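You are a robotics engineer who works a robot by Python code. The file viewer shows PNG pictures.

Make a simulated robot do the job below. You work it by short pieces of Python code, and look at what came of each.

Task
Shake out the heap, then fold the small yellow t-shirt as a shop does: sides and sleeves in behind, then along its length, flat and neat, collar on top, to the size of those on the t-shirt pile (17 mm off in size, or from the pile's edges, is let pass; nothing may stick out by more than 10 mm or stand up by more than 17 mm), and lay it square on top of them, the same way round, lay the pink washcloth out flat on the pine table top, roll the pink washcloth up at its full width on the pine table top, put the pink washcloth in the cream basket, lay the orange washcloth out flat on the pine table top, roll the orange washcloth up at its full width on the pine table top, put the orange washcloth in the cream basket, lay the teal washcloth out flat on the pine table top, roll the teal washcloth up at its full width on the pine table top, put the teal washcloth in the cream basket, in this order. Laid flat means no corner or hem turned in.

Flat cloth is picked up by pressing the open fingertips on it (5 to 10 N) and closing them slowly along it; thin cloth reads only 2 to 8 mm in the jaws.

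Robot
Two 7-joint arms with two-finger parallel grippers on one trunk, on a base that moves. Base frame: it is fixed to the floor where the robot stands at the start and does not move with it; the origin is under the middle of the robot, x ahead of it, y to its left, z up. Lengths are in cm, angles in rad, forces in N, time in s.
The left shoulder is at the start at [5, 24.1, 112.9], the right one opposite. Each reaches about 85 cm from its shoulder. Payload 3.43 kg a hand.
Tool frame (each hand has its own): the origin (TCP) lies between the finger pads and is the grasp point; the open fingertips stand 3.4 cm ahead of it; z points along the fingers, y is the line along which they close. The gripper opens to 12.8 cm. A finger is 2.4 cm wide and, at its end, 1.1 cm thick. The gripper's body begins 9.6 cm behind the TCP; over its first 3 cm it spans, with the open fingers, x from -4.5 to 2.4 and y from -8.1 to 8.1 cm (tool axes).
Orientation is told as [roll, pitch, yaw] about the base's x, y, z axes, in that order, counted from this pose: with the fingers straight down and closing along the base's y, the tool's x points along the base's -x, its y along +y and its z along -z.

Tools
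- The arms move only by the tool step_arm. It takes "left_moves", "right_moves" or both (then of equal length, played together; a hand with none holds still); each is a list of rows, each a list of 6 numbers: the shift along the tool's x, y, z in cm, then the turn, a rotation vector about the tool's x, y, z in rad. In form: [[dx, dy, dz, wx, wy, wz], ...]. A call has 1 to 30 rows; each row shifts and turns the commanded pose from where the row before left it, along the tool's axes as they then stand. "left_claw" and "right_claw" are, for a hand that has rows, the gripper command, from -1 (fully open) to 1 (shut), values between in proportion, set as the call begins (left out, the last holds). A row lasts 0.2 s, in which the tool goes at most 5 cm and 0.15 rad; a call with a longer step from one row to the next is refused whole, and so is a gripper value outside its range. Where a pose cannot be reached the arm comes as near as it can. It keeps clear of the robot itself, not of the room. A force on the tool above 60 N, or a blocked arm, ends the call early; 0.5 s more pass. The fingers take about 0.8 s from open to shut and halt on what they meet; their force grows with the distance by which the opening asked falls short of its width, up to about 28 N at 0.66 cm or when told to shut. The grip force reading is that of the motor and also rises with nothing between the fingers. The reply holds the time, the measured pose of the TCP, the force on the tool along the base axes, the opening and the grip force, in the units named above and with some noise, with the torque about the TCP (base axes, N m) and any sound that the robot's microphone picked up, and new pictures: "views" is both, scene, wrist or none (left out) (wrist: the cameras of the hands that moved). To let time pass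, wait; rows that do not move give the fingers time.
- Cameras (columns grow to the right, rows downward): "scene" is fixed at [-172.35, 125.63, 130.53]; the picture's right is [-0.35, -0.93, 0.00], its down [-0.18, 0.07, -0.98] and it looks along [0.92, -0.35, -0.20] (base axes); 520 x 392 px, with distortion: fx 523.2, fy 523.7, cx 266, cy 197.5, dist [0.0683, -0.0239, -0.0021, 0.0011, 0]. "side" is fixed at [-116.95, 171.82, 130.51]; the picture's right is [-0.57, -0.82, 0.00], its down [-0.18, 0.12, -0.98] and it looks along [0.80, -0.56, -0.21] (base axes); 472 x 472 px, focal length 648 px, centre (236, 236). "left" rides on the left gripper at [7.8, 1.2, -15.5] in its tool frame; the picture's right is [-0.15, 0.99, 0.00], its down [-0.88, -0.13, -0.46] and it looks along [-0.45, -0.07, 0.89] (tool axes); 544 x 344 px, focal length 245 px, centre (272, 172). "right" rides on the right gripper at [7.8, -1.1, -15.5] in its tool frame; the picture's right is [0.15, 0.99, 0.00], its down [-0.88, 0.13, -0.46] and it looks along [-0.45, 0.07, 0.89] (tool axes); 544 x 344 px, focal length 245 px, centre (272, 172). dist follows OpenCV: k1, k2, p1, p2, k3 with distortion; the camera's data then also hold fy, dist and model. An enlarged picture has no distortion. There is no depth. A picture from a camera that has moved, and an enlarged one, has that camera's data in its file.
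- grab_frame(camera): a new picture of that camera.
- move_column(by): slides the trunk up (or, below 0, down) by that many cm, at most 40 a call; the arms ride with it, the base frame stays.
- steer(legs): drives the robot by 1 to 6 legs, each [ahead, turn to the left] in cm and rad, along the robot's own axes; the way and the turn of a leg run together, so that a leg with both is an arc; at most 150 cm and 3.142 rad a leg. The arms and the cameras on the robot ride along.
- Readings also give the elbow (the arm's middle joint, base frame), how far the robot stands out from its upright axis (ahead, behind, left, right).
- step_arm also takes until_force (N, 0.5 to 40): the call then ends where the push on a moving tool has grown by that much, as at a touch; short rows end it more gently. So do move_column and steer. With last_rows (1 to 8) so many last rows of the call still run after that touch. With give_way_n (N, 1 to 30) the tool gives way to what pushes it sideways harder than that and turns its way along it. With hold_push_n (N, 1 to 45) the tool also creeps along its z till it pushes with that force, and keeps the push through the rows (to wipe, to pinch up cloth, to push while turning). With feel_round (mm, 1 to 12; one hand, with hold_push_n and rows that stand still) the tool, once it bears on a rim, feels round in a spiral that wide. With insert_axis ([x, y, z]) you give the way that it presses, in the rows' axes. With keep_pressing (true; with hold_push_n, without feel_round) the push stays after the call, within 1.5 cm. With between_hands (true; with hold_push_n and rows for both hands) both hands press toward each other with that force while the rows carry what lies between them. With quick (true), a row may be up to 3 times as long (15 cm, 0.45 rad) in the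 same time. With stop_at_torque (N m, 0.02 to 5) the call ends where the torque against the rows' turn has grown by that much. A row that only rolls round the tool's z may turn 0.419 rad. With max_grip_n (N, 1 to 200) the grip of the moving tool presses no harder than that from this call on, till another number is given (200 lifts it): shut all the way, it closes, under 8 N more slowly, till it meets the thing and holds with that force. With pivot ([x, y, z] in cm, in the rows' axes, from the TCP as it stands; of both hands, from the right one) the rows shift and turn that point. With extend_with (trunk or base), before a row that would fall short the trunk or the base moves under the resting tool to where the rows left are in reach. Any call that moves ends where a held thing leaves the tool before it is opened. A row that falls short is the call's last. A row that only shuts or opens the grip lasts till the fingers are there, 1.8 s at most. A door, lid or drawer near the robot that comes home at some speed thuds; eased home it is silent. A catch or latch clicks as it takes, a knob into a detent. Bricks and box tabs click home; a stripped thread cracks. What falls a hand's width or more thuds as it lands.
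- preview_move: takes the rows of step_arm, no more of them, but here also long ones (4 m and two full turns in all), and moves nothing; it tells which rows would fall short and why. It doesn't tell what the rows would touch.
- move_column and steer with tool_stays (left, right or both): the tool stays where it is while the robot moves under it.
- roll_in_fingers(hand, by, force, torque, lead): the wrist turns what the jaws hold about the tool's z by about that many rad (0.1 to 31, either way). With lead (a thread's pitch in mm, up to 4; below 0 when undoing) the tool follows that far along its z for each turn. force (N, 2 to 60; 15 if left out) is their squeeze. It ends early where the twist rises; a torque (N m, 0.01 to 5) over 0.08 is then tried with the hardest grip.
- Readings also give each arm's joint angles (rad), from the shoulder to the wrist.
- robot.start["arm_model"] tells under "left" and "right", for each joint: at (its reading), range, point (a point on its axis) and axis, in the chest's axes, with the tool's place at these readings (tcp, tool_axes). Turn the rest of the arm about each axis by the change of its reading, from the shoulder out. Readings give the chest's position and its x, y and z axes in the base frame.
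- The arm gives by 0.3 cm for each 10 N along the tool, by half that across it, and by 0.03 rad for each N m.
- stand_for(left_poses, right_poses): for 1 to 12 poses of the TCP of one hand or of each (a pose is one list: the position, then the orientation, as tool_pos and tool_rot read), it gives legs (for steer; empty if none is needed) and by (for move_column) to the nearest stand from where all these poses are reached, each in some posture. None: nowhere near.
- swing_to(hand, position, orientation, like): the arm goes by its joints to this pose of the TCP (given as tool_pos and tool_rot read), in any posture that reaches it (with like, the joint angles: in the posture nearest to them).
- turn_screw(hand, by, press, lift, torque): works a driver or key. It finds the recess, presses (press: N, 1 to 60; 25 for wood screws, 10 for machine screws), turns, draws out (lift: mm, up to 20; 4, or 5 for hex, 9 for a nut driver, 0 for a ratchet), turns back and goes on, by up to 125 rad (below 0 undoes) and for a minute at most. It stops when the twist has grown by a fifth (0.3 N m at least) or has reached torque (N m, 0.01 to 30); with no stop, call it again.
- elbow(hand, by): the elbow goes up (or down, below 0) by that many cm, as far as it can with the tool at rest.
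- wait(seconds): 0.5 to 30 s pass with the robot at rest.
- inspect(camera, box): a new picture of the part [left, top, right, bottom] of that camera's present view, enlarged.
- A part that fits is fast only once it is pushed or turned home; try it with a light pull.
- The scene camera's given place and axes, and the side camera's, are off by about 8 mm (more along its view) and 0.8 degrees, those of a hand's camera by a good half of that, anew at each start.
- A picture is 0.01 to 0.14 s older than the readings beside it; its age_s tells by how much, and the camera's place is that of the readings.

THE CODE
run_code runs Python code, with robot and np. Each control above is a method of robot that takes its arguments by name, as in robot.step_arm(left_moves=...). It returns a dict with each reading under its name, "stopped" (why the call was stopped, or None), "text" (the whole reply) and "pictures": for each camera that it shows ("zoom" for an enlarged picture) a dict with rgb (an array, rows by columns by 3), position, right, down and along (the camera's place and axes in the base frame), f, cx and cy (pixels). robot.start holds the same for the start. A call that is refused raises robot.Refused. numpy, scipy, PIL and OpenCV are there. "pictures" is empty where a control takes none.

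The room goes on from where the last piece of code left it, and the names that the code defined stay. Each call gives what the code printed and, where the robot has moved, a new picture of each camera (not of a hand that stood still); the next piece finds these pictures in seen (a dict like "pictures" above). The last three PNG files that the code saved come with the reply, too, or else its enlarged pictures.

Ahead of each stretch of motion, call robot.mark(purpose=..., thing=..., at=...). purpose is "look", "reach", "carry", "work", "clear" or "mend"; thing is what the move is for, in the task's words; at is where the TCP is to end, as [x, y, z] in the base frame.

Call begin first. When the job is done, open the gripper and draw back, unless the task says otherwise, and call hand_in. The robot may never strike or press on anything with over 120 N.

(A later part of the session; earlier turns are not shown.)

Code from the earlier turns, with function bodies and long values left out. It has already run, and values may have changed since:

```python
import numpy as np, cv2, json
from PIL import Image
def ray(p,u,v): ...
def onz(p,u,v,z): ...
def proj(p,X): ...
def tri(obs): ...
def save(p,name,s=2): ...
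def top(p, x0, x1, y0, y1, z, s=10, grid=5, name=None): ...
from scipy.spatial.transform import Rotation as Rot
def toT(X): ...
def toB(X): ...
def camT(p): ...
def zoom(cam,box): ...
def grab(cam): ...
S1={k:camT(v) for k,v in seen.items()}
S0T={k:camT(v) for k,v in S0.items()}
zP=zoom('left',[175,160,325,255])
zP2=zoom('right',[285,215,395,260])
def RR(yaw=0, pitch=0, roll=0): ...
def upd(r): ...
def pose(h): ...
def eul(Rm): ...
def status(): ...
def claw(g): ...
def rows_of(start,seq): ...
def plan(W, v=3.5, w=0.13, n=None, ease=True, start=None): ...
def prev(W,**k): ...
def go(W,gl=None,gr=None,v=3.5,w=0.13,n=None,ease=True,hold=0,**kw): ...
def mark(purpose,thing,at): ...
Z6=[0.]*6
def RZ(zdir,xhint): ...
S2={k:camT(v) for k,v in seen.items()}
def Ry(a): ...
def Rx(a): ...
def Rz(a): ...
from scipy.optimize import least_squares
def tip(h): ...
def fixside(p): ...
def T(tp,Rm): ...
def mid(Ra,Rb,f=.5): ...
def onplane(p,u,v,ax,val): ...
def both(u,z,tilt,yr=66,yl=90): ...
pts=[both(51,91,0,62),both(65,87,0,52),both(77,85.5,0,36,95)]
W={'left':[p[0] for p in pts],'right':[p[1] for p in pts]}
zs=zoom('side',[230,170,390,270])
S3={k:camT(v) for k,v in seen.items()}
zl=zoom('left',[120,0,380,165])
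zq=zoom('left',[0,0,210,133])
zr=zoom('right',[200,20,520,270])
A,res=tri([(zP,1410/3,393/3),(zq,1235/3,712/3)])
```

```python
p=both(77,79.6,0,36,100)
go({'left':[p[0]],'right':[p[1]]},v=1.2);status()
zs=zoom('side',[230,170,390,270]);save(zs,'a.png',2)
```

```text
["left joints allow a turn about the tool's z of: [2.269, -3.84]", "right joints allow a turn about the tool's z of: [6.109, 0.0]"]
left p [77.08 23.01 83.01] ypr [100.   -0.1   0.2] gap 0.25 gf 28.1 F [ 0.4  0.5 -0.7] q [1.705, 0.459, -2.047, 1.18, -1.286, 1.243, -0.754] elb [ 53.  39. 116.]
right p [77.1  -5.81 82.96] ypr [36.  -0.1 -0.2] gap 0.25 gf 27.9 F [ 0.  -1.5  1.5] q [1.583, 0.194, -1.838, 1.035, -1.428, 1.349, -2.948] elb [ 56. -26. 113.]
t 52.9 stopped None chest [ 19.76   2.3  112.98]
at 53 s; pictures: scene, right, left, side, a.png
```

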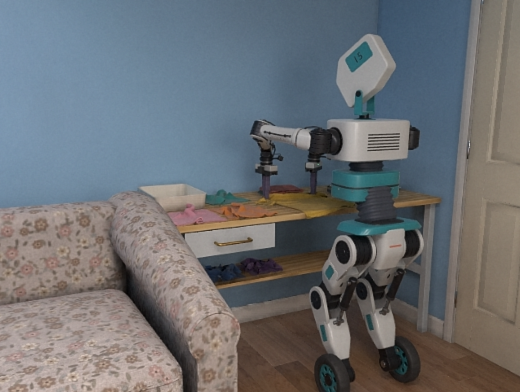

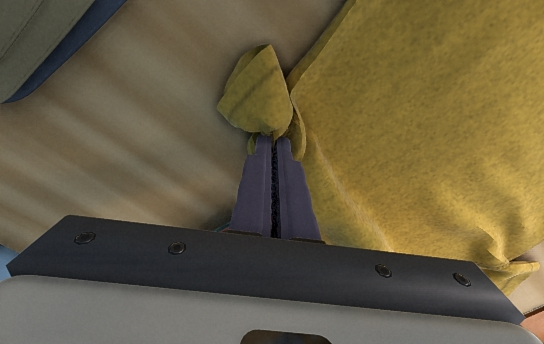

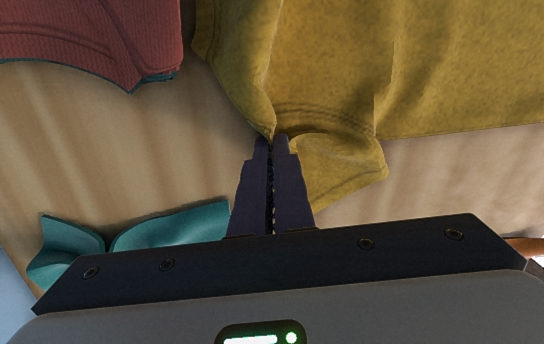

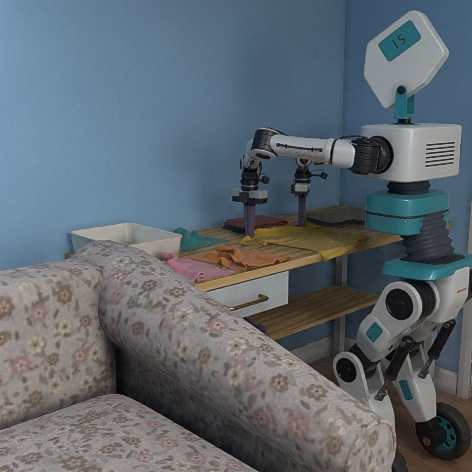

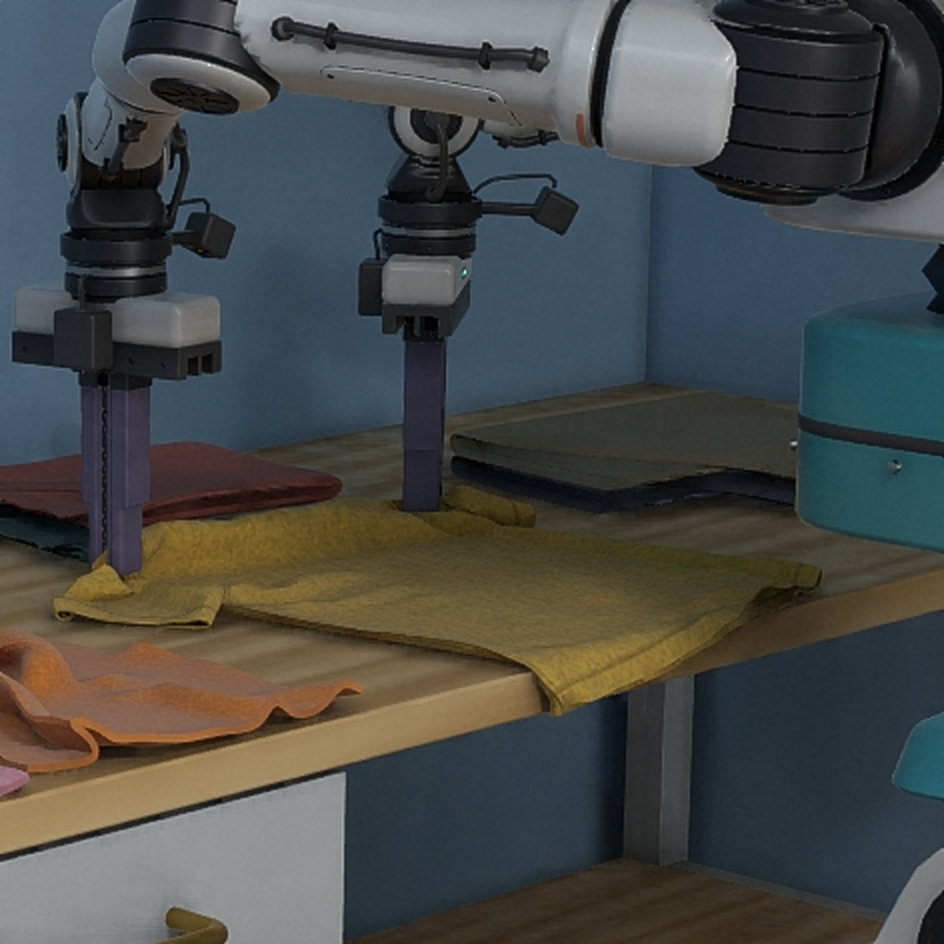

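```python
mark('clear','yellow t-shirt',[56,0,112])
r=upd(robot.step_arm(left_moves=[Z6],right_moves=[Z6],left_claw=claw(2.6),right_claw=claw(2.6)))
pl,Rl=pose('left');pr,Rr=pose('right')
go({'left':[(pl+[0.3,0,6],Rl)],'right':[(pr+[0.3,0,6],Rr)]},v=2.5)
W={'left':[([66,27,108],RR(30))],'right':[([56,0,112],RR(0))]}
prev(W);go(W,gl=12.8,gr=12.8);status()
S4={h:grab(h) for h in ['left','right']}
zs=zoom('side',[230,170,390,270]);save(zs,'a.png',2)
zR=zoom('right',[130,0,430,230]);zL=zoom('left',[60,0,400,230])
top(zR,36,90,-22,38,78,s=20,name='b.png');top(zL,36,90,-22,38,78,s=20,name='c.png');
```

```text
["left joints allow a turn about the tool's z of: [2.269, -3.84]", "right joints allow a turn about the tool's z of: [6.109, 0.0]"]
11 every row is in reach
["left joints allow a turn about the tool's z of: [1.222, -5.061]", "right joints allow a turn about the tool's z of: [5.411, -1.396]"]
left p [ 65.94  27.06 108.01] ypr [30.  -0.2 -0.1] gap 12.81 gf 0.0 F [ 0.7 -1.2 -1.1] q [2.175, 0.789, -1.822, 1.611, -1.147, 1.738, -1.812] elb [ 44.  47. 126.]
right p [ 56.03   0.09 112.07] ypr [-0.2  0.1  0. ] gap 12.81 gf 0.1 F [0.4 0.  1.8] q [2.224, 0.29, -1.602, 1.644, -0.93, 1.677, -1.759] elb [ 49. -29. 131.]
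t 62.3 stopped None chest [ 19.76   2.3  112.96]
at 62 s; pictures: scene, right, left, side, a.png, b.png, c.png
```

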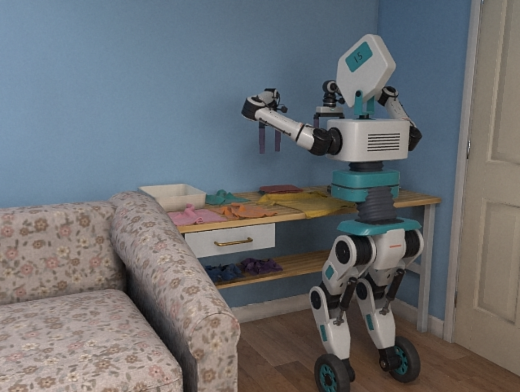

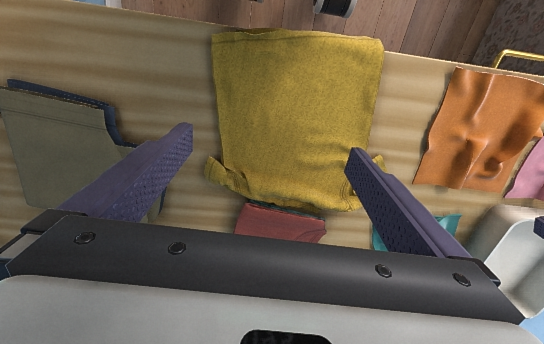

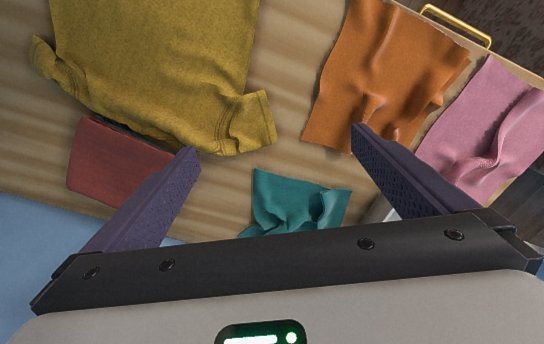

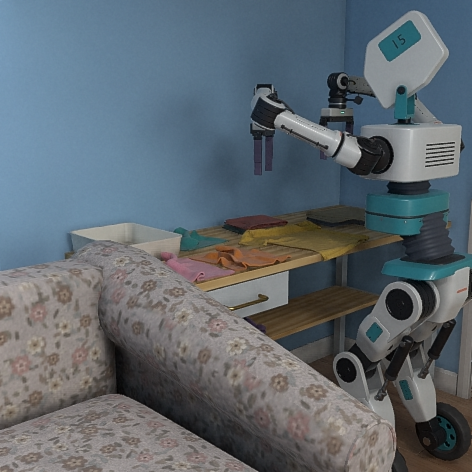

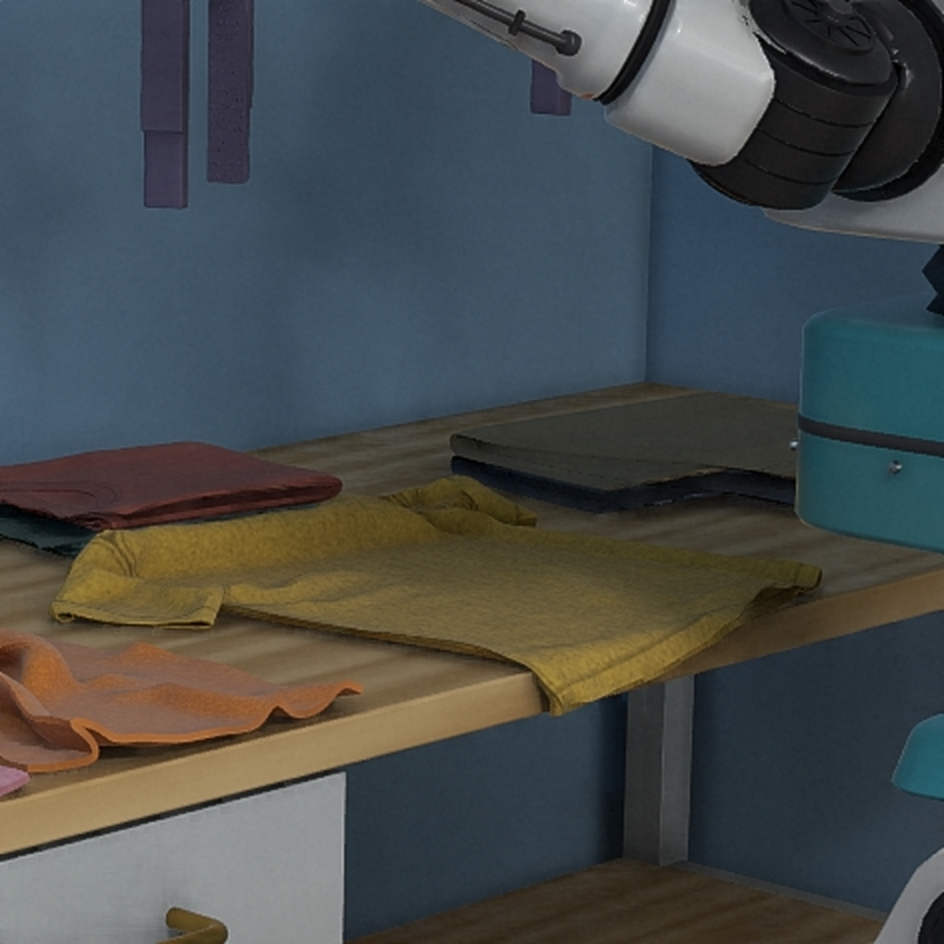

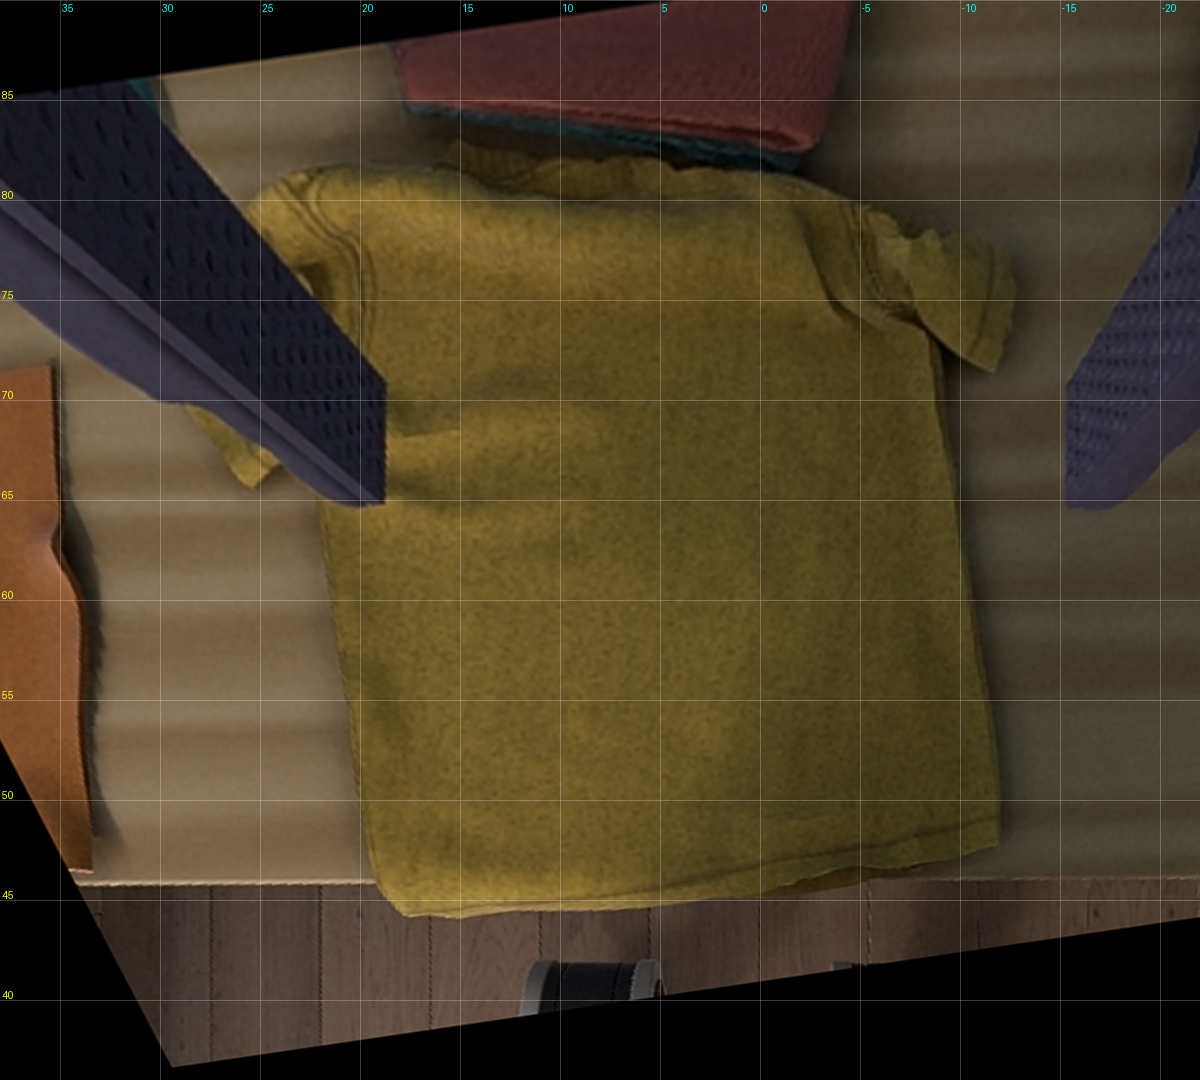

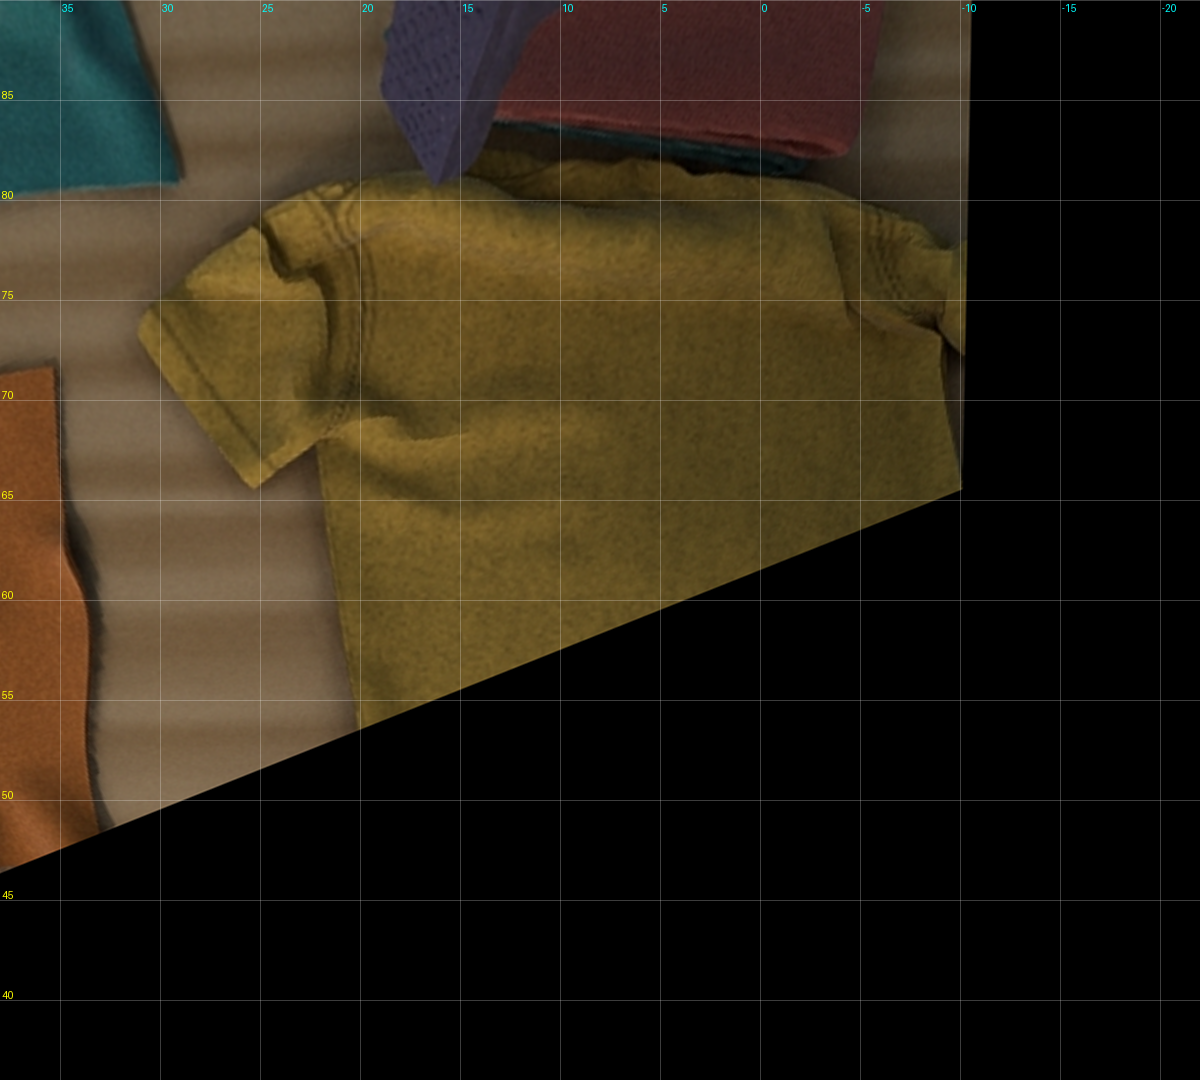

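```python
pics={'L0':S0T['left'],'R0':S0T['right'],'L1':S1['left'],'R1':S1['right'],'R2':S2['right'],'L3':S3['left'],'L4':S4['left'],'R4':S4['right']}
feats={'oFR':[71.7,35.5,78],'oNR':[46.7,33.7,78.5],'tNR':[81,29.1,78.2],'tNL':[77.9,50.6,78.5],'nv1':[61.5,-50.8,77.5],'nv2':[72.7,-20,78],'rpk':[88.1,18.6,79],'oFL':[70.8,57.3,78]}
def patch(p,X,hw=3,s=20): return top(p,X[0]-hw,X[0]+hw,X[1]-hw,X[1]+hw,X[2],s=s)
rowsI=[]
for f,X in feats.items():
    row=[]
    for k,p in pics.items():
        im=patch(p,X,3,25).copy();cv2.line(im,(75,70),(75,80),(255,255,255));cv2.line(im,(70,75),(80,75),(255,255,255));cv2.putText(im,f+' '+k,(2,12),0,0.4,(255,255,0));row.append(im)
    rowsI.append(np.hstack(row))
Image.fromarray(np.vstack(rowsI)).save('a.png')
```

```text
at 62 s; pictures: a.png
```

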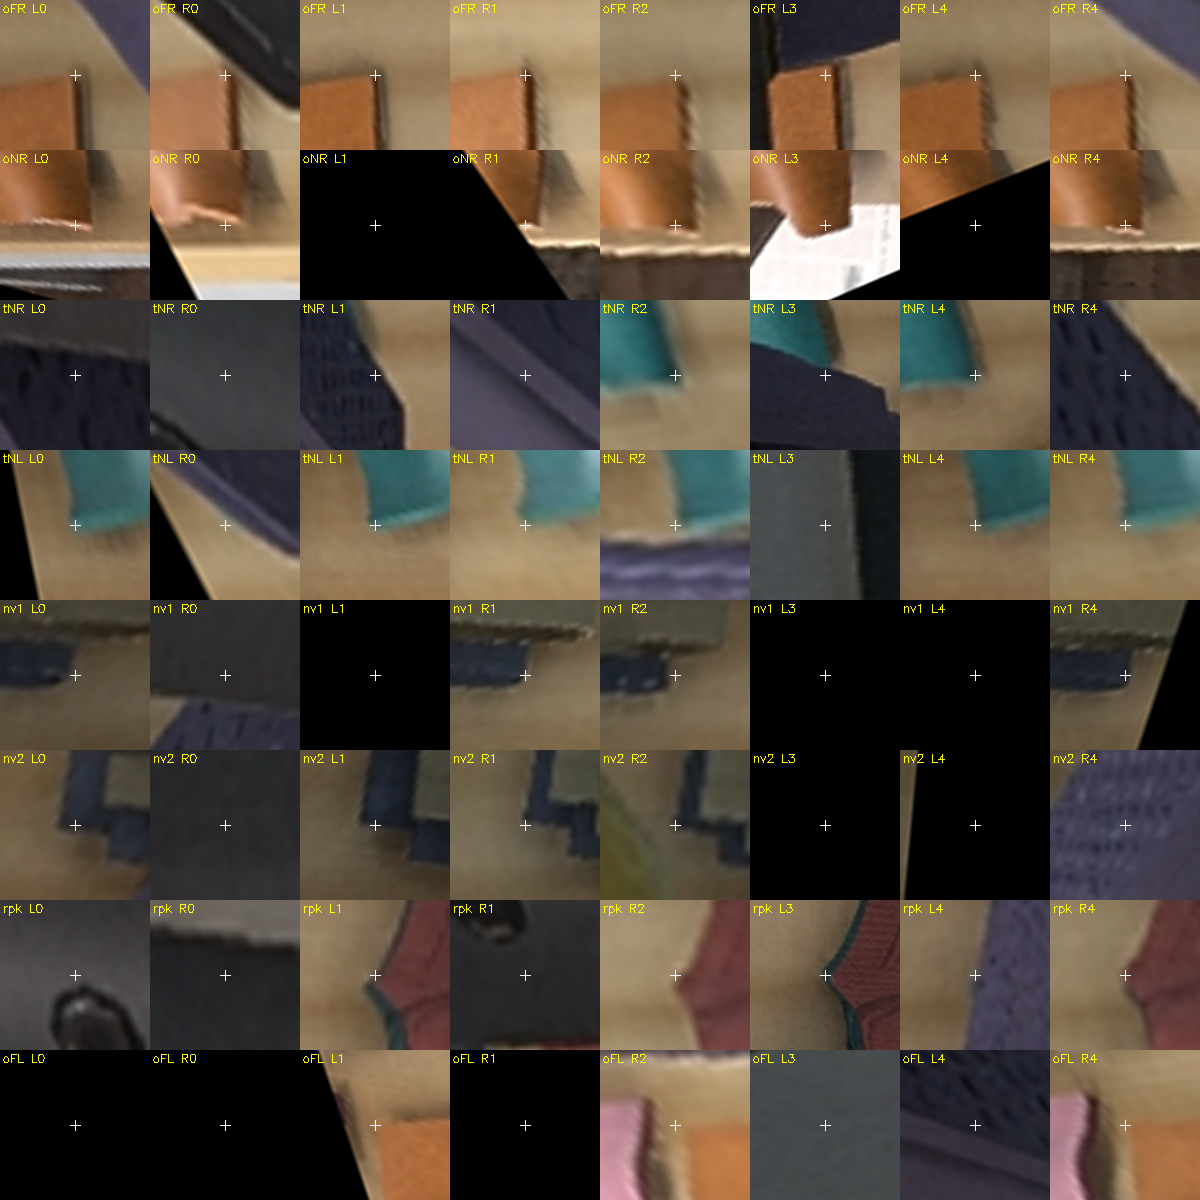

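```python
OBS={'oFR':dict(L0=(1,1),R0=(3,-5),L1=(0,3),R1=(3,-2),R2=(8,7),L3=(9,-9),L4=(4,3),R4=(3,4)),
'oNR':dict(L0=(16,3),R0=(16,-4),R1=(14,3),R2=(21,10),L3=(25,3),R4=(16,9)),
'tNR':dict(R2=(6,11),L4=(4,7)),
'tNL':dict(L0=(-2,6),L1=(-2,5),R1=(-1,3),R2=(7,8),L4=(6,7),R4=(0,7)),
'nv1':dict(L0=(-3,3),R1=(1,8),R2=(-8,15),R4=(2,12)),
'nv2':dict(L0=(-15,3),L1=(-14,0),R1=(3,-3),R2=(6,2)),
'rpk':dict(R2=(0,12),R4=(1,12))}
obs=[]
for f,dd in OBS.items():
    for k,(dx,dy) in dd.items():
        X=np.array(feats[f])+[-dy/25,-dx/25,0];obs.append((f,k[0],pics[k],proj(pics[k],X)[0],0.7))
for f,a_,b_ in [('rpk',(1410,393),(1235,712)),('tpk',(1438,378),(1230,743)),('rcs',(1350,347),(1307,628))]:
    obs.append((f,'L',zP,np.array(a_)/3,1.0));obs.append((f,'L',zq,np.array(b_)/3,1.0))
feats['tpk']=[89,19,77];feats['rcs']=[86.8,17.6,79]
FN=sorted(set(o[0] for o in obs))
def corr(p,c):
    B=np.stack([p['right'],p['down'],p['along']],1);q=dict(p)
    q['position']=p['position']+B@c[:3];B2=B@Rot.from_rotvec(c[3:]).as_matrix()
    q['right'],q['down'],q['along']=B2.T;return q
def toolpt(h,xyz):
    p,Rm=pose(h);return p+Rm@np.array(xyz)
tips=[('L','left',[1.2,-6.4,3.4],(583,438)),('L','left',[-1.2,-6.4,3.4],(604,510)),('L','left',[1.2,6.4,3.4],(1055,372)),('L','left',[-1.2,6.4,3.4],(1055,452)),
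      ('R','right',[1.2,-6.4,3.4],(578,373)),('R','right',[-1.2,-6.4,3.4],(578,452)),('R','right',[1.2,6.4,3.4],(1056,442)),('R','right',[-1.2,6.4,3.4],(1033,515))]
for c,h,x,uv in tips: print(h,x,proj(S4[h],toolpt(h,x))[0]-np.array(uv)/3)
def resid(x):
    C={'L':x[:6],'R':x[6:12]};P=dict(zip(FN,x[12:].reshape(-1,3)));out=[]
    for f,c,p,uv,sg in obs: out+=list((proj(corr(p,C[c]),P[f])[0]-uv)/sg)
    for c,h,t,uv in tips: out+=list((proj(corr(S4[h],C[c]),toolpt(h,t))[0]-np.array(uv)/3)/1.5)
    for c in 'LR': out+=list(C[c][:3]/0.3)+list(C[c][3:]/0.006)
    return np.array(out)
sol=least_squares(resid,np.r_[np.zeros(12),np.array([feats[f] for f in FN],float).ravel()],loss='soft_l1')
print(sol.x[:3],np.degrees(sol.x[3:6]),sol.x[6:9],np.degrees(sol.x[9:12]));print(dict(zip(FN,sol.x[12:].reshape(-1,3))));print(sol.fun.round(1))
```

```text
left [1.2, -6.4, 3.4] [-1.67  3.18]
left [-1.2, -6.4, 3.4] [-0.7   4.54]
left [1.2, 6.4, 3.4] [-3.08  3.57]
left [-1.2, 6.4, 3.4] [-3.01  4.44]
right [1.2, -6.4, 3.4] [2.71 2.64]
right [-1.2, -6.4, 3.4] [2.49 3.77]
right [1.2, 6.4, 3.4] [-1.47  1.85]
right [-1.2, 6.4, 3.4] [-1.82  2.74]
[-0.16  0.2   0.05] [-0.19  0.19 -0.09] [-0.    0.06  0.35] [-0.37  0.17 -0.18]
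{'nv1': array([ 61.46, -49.63,  78.35]), 'nv2': array([ 73.35, -19.9 ,  77.63]), 'oFR': array([71.97, 35.49, 78.05]), 'oNR': array([46.82, 32.78, 78.8 ]), 'rcs': array([86.27, 17.62, 80.49]), 'rpk': array([87.58, 18.58, 80.09]), 'tNL': array([77.8 , 50.47, 78.84]), 'tNR': array([80.97, 29.06, 78.44]), 'tpk': array([88.54, 19.21, 78.33])}
[ 0.1 -0.1 -0.5 -1.1  0.3  0.8 -0.  -0.4  0.1  0.6  1.5  0.2 -0.   0.4 -0.5  0.5 -0.2  0.3  0.6 -0.8  0.6 -0.4  0.1  0.4 -0.  -0.2 -0.6  0.6 -0.
  0.2  0.  -0.1 -0.5  0.4  0.1 -0.4  0.   0.   0.5 -0.   0.5  0.1 -0.4  0.3  0.1 -0.2  0.9  0.2 -0.4 -0.1 -0.7 -0.  -0.5  0.2  0.1  0.8  0.2 -0.8
  0.5 -0.2  0.2  0.4  0.3  1.9  0.1 -0.9 -0.2 -0.2 -0.3 -0.1 -0.1  0.2  0.9  0.1  0.1 -0.5 -0.5 -0.2  0.1  0.9 -1.1  0.2 -1.2  0.9  0.4 -0.6  0.3
  0.5 -0.5 -0.5 -0.9  0.4 -0.5  0.7  0.2 -0.5  0.6 -0.3 -0.   0.2  1.2 -1.1  0.5 -0.5]
at 62 s; pictures: none, as the robot has not moved
```

```python
CC={'left':sol.x[:6].copy(),'right':sol.x[6:12].copy()}
def fx(cam,p): return corr(p,CC[cam]) if cam in CC else (fixside(p) if cam=='side' else p)
def zoom(cam,box): return fx(cam,camT(robot.inspect(camera=cam,box=[int(x) for x in box])['pictures']['zoom']))
def grab(cam): return fx(cam,camT(robot.grab_frame(camera=cam)['pictures'][cam]))
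zPc=fx('left',zP);zqc=fx('left',zq);zP2c=fx('right',zP2)
zp3=zoom('left',[15,30,195,215]);save(zp3,'a.png',3)
zp4=zoom('right',[190,135,350,245]);save(zp4,'b.png',3)
top(zp3,66,106,-16,24,81.3,s=28,name='c.png',grid=2);
```

```text
at 62 s; pictures: a.png, b.png, c.png
```

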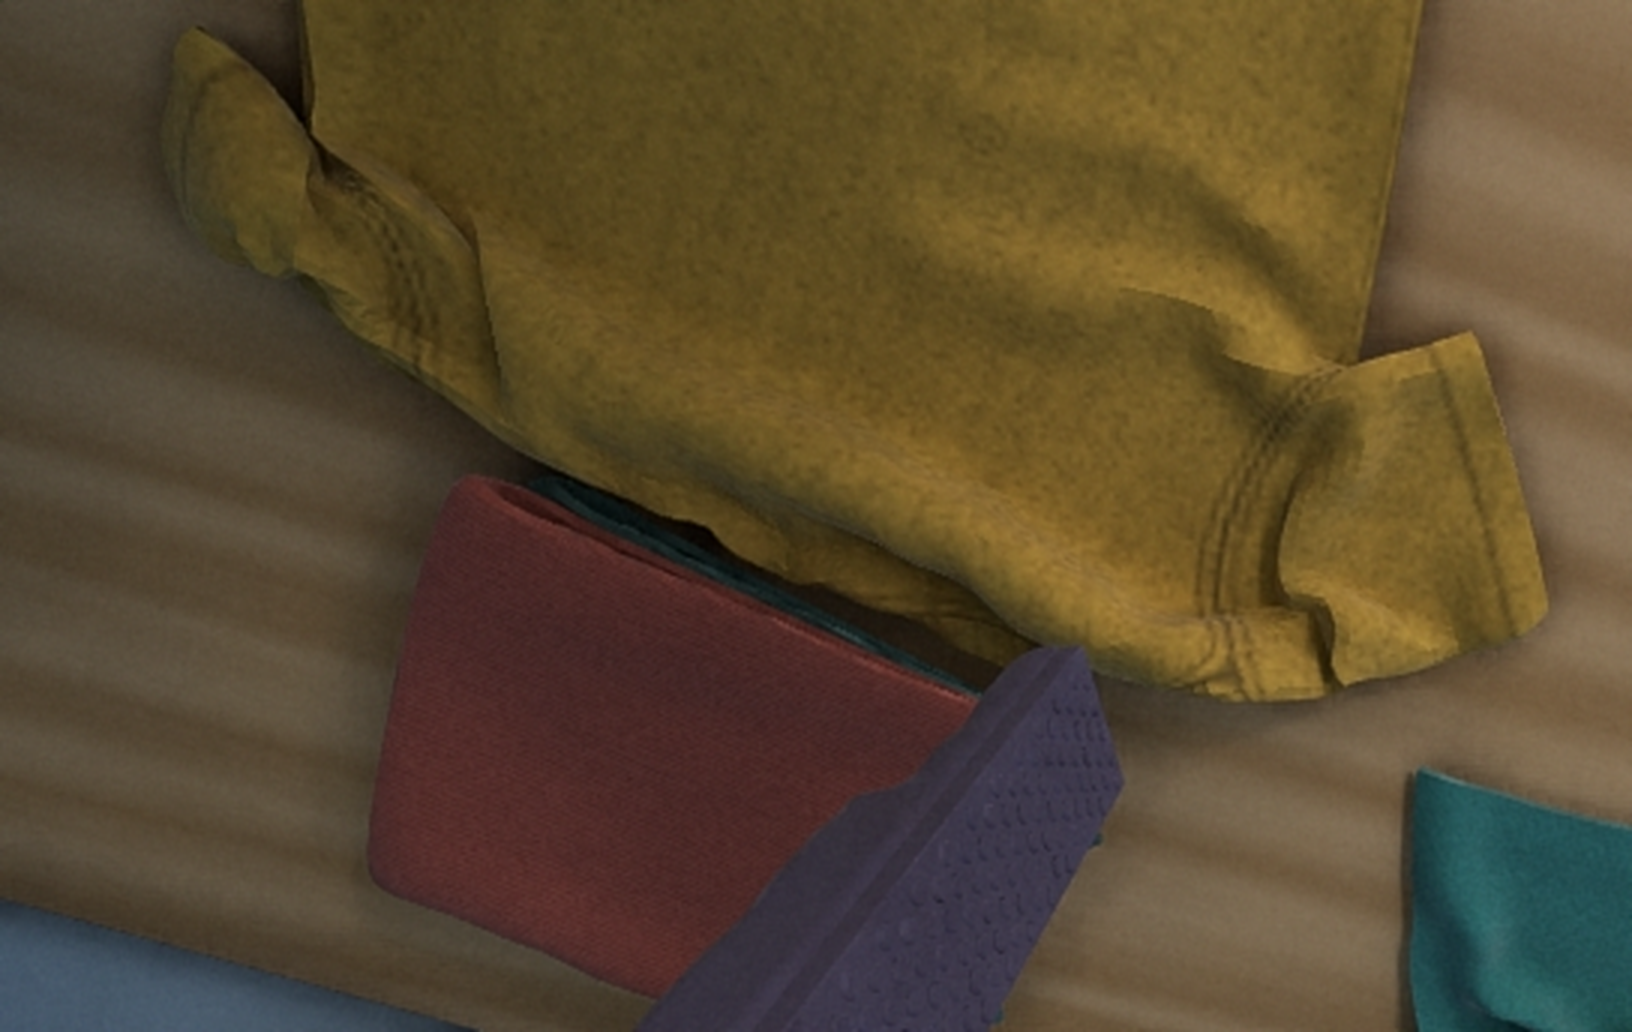

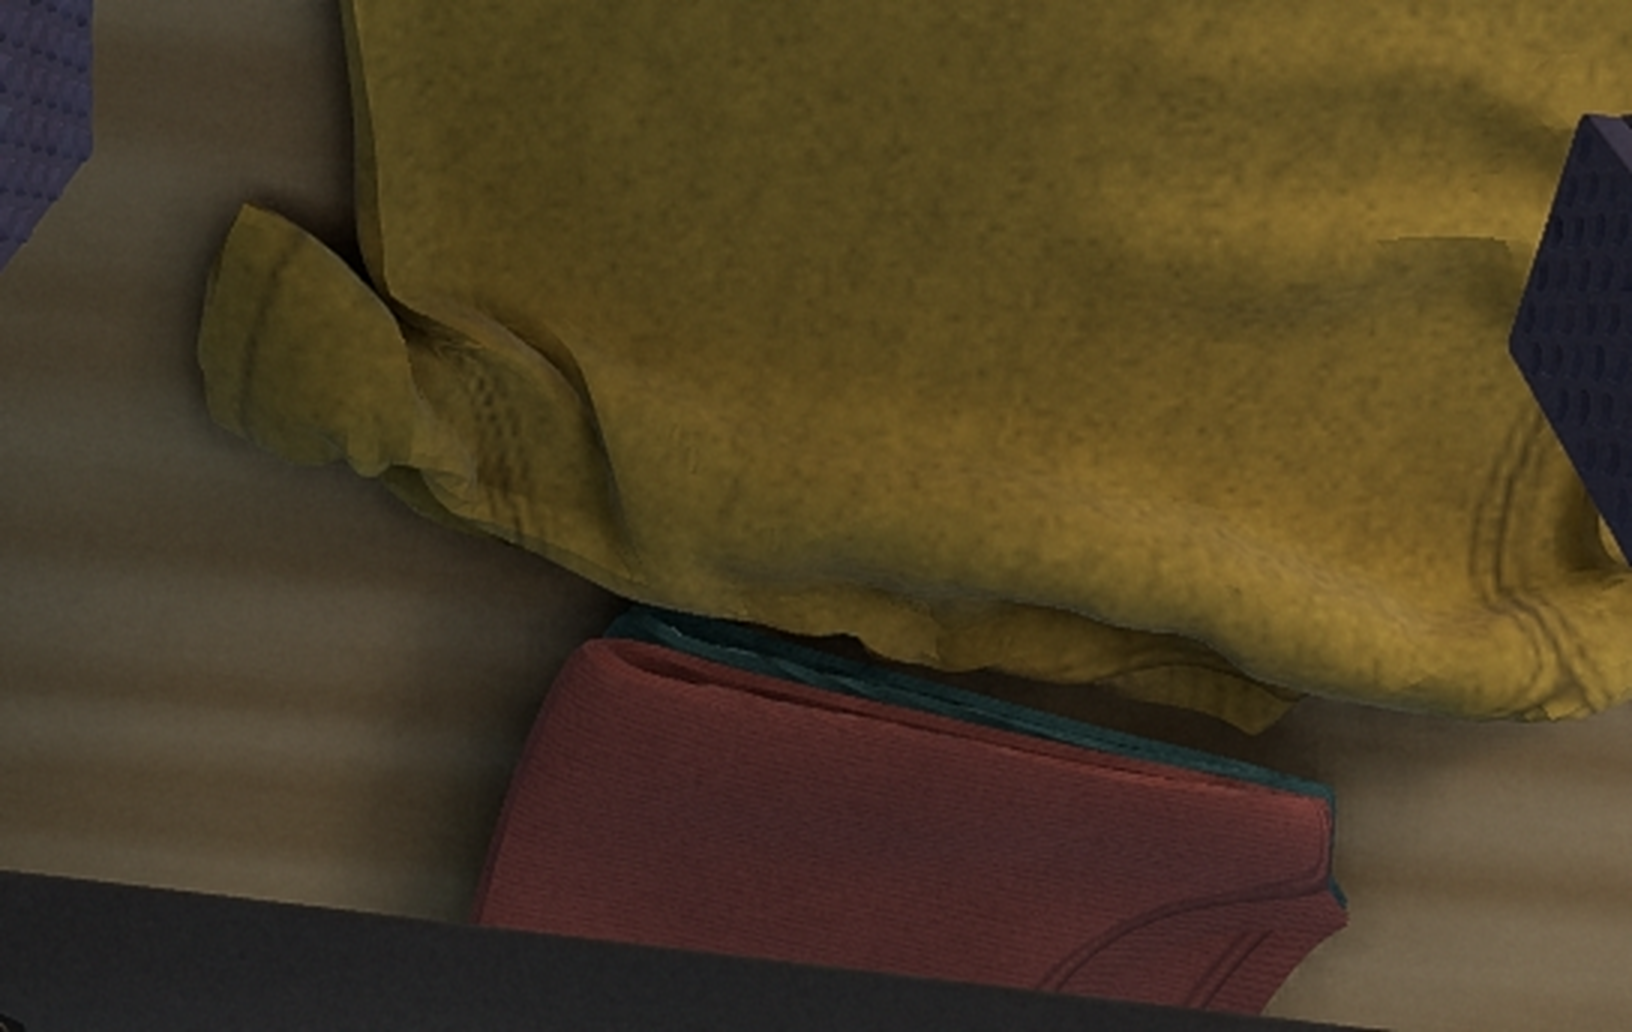

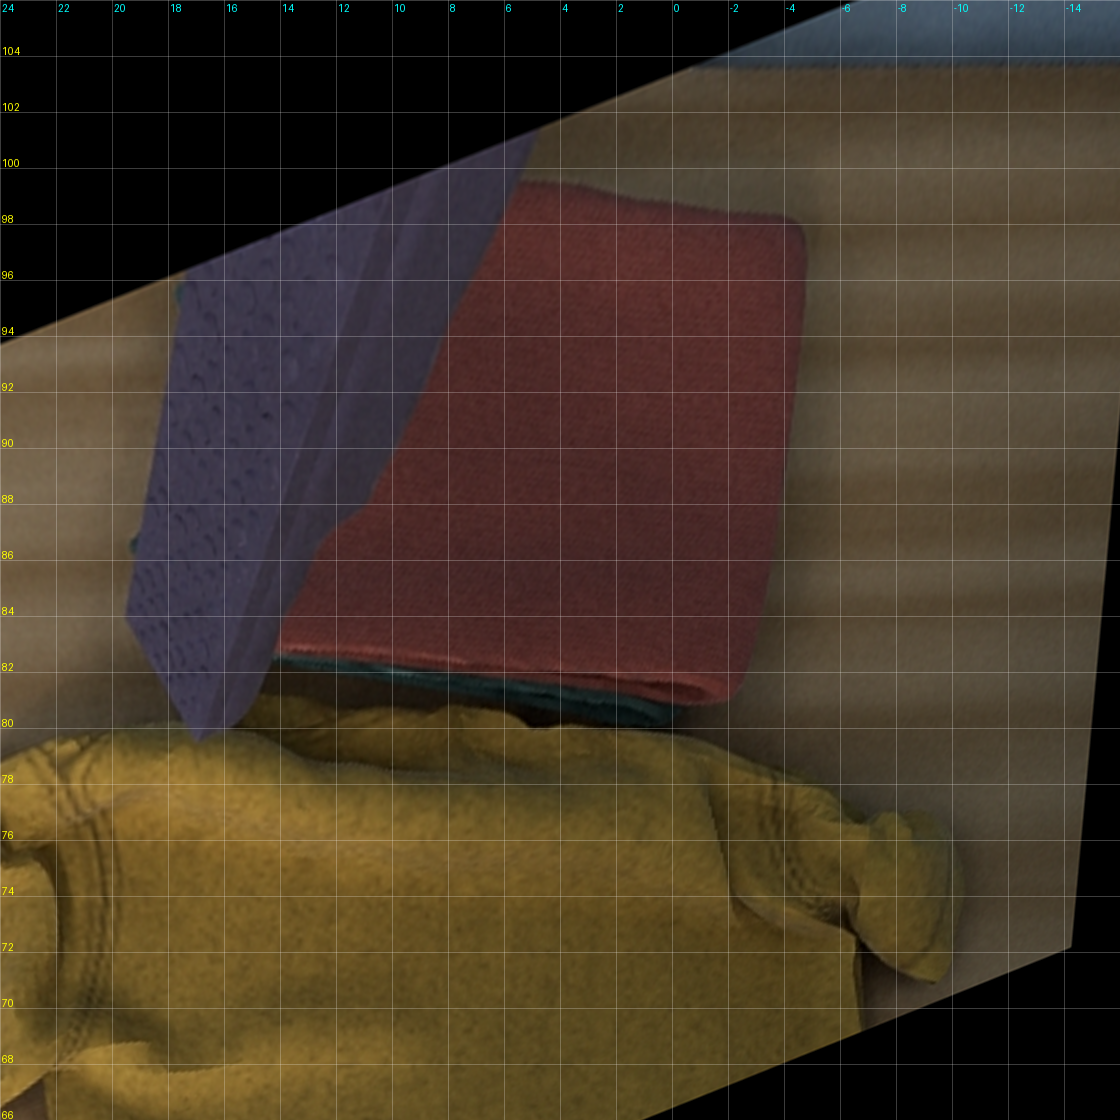

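```python
ZT=77.8
mark('mend','yellow t-shirt',[48.7,18.3,81.5])
W={'left':[T([48.7,18.3,85],RR(97))],'right':[T([52.3,-10.5,85],RR(-83))]}
prev(W);go(W,gl=3.8,gr=3.8);status()
zl=zoom('left',[150,20,400,230]);zr=zoom('right',[150,20,400,230])
top(zl,40,60,8,28,ZT+.4,s=35,name='a.png',grid=2);top(zr,42,62,-20,0,ZT+.4,s=35,name='b.png',grid=2);
```

```text
13 every row is in reach
["left joints allow a turn about the tool's z of: [3.142, -2.967]", "right joints allow a turn about the tool's z of: [3.316, -2.793]"]
left p [48.63 18.19 88.46] ypr [97.2  0.2  0.2] gap 3.76 gf 0.1 F [-0.2  0.4 -0.6] q [2.056, 0.742, -2.108, 2.419, -1.47, 1.18, 0.115] elb [ 46.  46. 123.]
right p [ 52.36 -10.54  88.38] ypr [-82.8  -0.1  -0.2] gap 3.78 gf 0.1 F [-1.3  0.9  2. ] q [2.136, 0.545, -2.199, 2.25, -1.351, 1.049, -0.201] elb [ 48. -36. 127.]
t 65.3 stopped None chest [ 19.75   2.3  112.94]
at 65 s; pictures: scene, right, left, side, a.png, b.png
```

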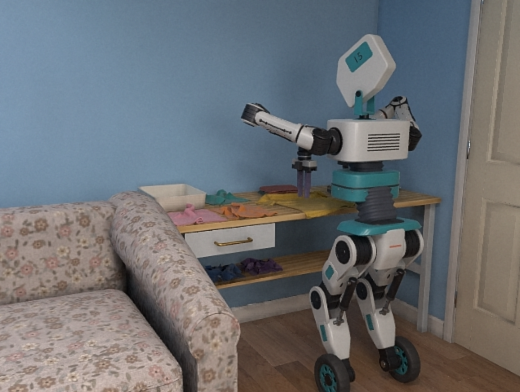

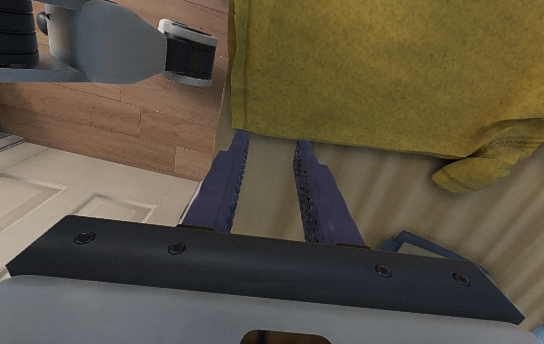

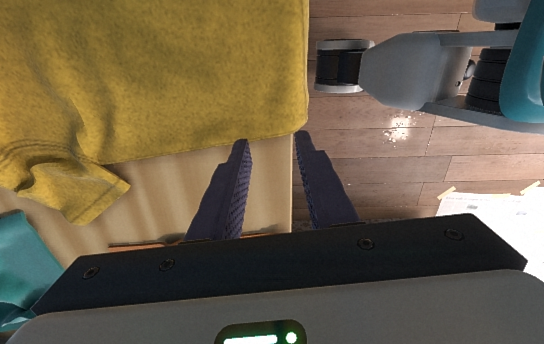

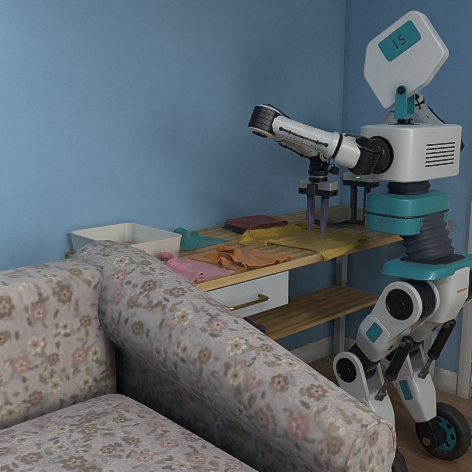

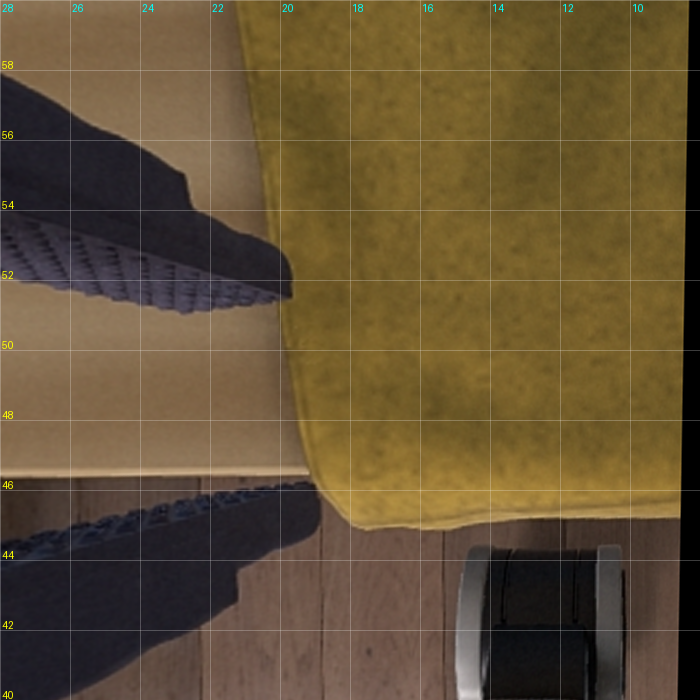

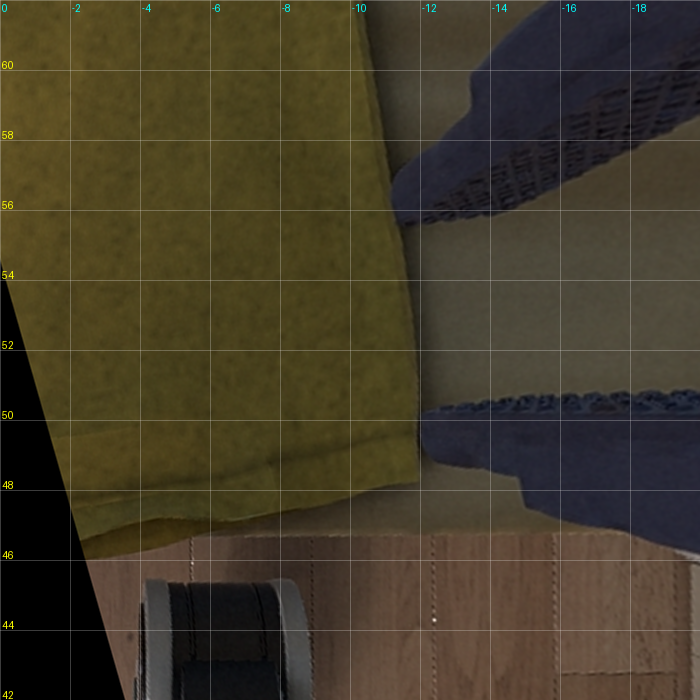

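```python
def step(hs,n=1,g=None,**kw):
    a={h+'_moves':[Z6]*n for h in hs}
    if g is not None:
        for h in hs: a[h+'_claw']=claw(g[h] if isinstance(g,dict) else g)
    r=upd(robot.step_arm(**a,**kw))
    if r['stopped']: print('STOP',r['stopped'])
    return r
BOTH=['left','right']
go({'left':[T([49.1,18.4,79.0],RR(97))],'right':[T([53.0,-10.4,79.0],RR(-83))]},v=2.2);status()
step(BOTH,5,hold_push_n=7);status()
```

```text
["left joints allow a turn about the tool's z of: [3.142, -2.793]", "right joints allow a turn about the tool's z of: [3.142, -2.793]"]
left p [49.19 18.43 82.38] ypr [97.2 -0.2  0. ] gap 3.76 gf 0.1 F [-1.6  0.9  0.4] q [1.899, 0.695, -2.208, 2.37, -1.696, 1.103, 0.178] elb [ 49.  45. 120.]
right p [ 53.08 -10.36  82.43] ypr [-82.8   0.    0.3] gap 3.78 gf 0.1 F [-2.2  0.9  1.8] q [1.955, 0.511, -2.239, 2.203, -1.566, 1.0, -0.119] elb [ 51. -36. 122.]
t 66.8 stopped None chest [ 19.76   2.29 112.94]
left p [49.19 18.44 81.64] ypr [97.2 -0.2 -0.1] gap 3.76 gf 0.1 F [-1.3  1.3  5.7] q [1.878, 0.689, -2.218, 2.363, -1.726, 1.094, 0.188] elb [ 49.  45. 119.]
right p [ 53.04 -10.37  81.76] ypr [-82.8   0.    0.3] gap 3.78 gf 0.1 F [-2.5  0.8  2.9] q [1.937, 0.506, -2.248, 2.196, -1.587, 0.991, -0.11] elb [ 51. -35. 122.]
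t 68.0 stopped None chest [ 19.73   2.29 112.96]
at 68 s; pictures: scene, right, left, side
```

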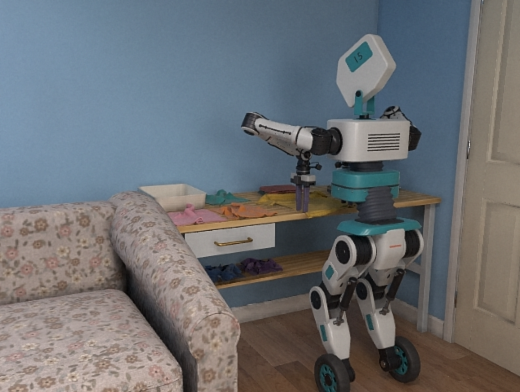

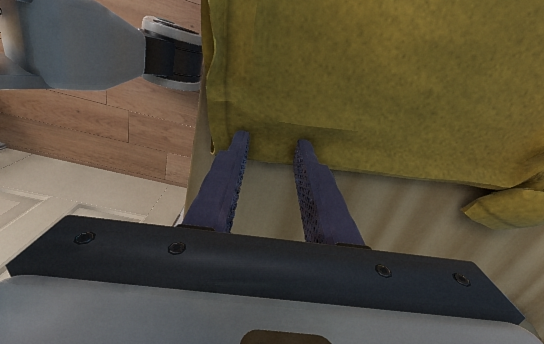

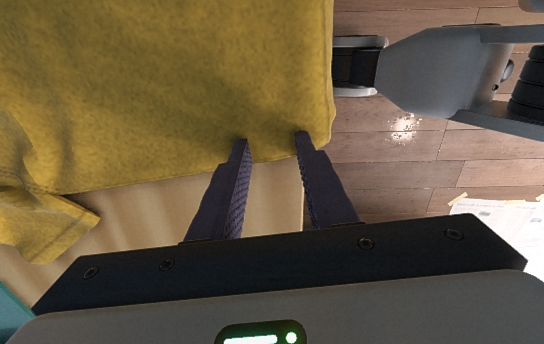

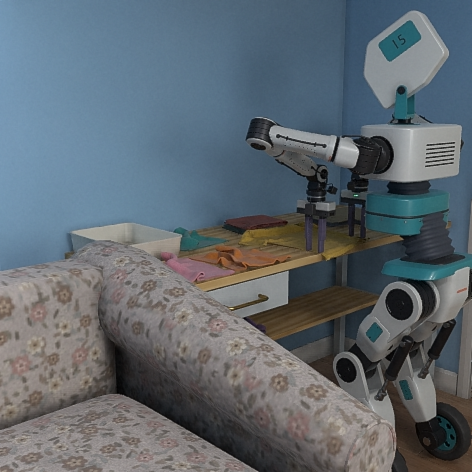

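```python
step(BOTH,3,hold_push_n=8);status()
step(BOTH,4,g=0,hold_push_n=8,max_grip_n=25);status()
zl=zoom('left',[172,70,372,200]);zr=zoom('right',[172,70,372,200])
save(np.hstack([zl['rgb'],zr['rgb']]),'a.png',1)
```

```text
left p [49.19 18.44 81.64] ypr [97.2 -0.2 -0.1] gap 3.76 gf 0.1 F [-0.9  1.5  5.7] q [1.878, 0.689, -2.217, 2.363, -1.726, 1.094, 0.188] elb [ 49.  45. 119.]
right p [ 53.04 -10.36  81.62] ypr [-82.8   0.    0.4] gap 3.78 gf 0.0 F [-1.5  0.5  7.7] q [1.934, 0.506, -2.25, 2.196, -1.592, 0.99, -0.108] elb [ 51. -35. 122.]
t 68.9 stopped None chest [ 19.71   2.29 112.95]
left p [49.16 18.38 81.62] ypr [97.1  0.2 -0.2] gap 0.34 gf 26.2 F [-1.2  1.8 10.7] q [1.874, 0.695, -2.217, 2.365, -1.731, 1.091, 0.187] elb [ 49.  45. 119.]
right p [ 53.02 -10.33  81.6 ] ypr [-83.    0.1   0.6] gap 0.36 gf 28.5 F [-2.4  0.4  8.5] q [1.932, 0.506, -2.248, 2.197, -1.599, 0.988, -0.098] elb [ 51. -35. 122.]
t 71.7 stopped None chest [ 19.68   2.28 112.95]
at 72 s; pictures: scene, right, left, side, a.png
```

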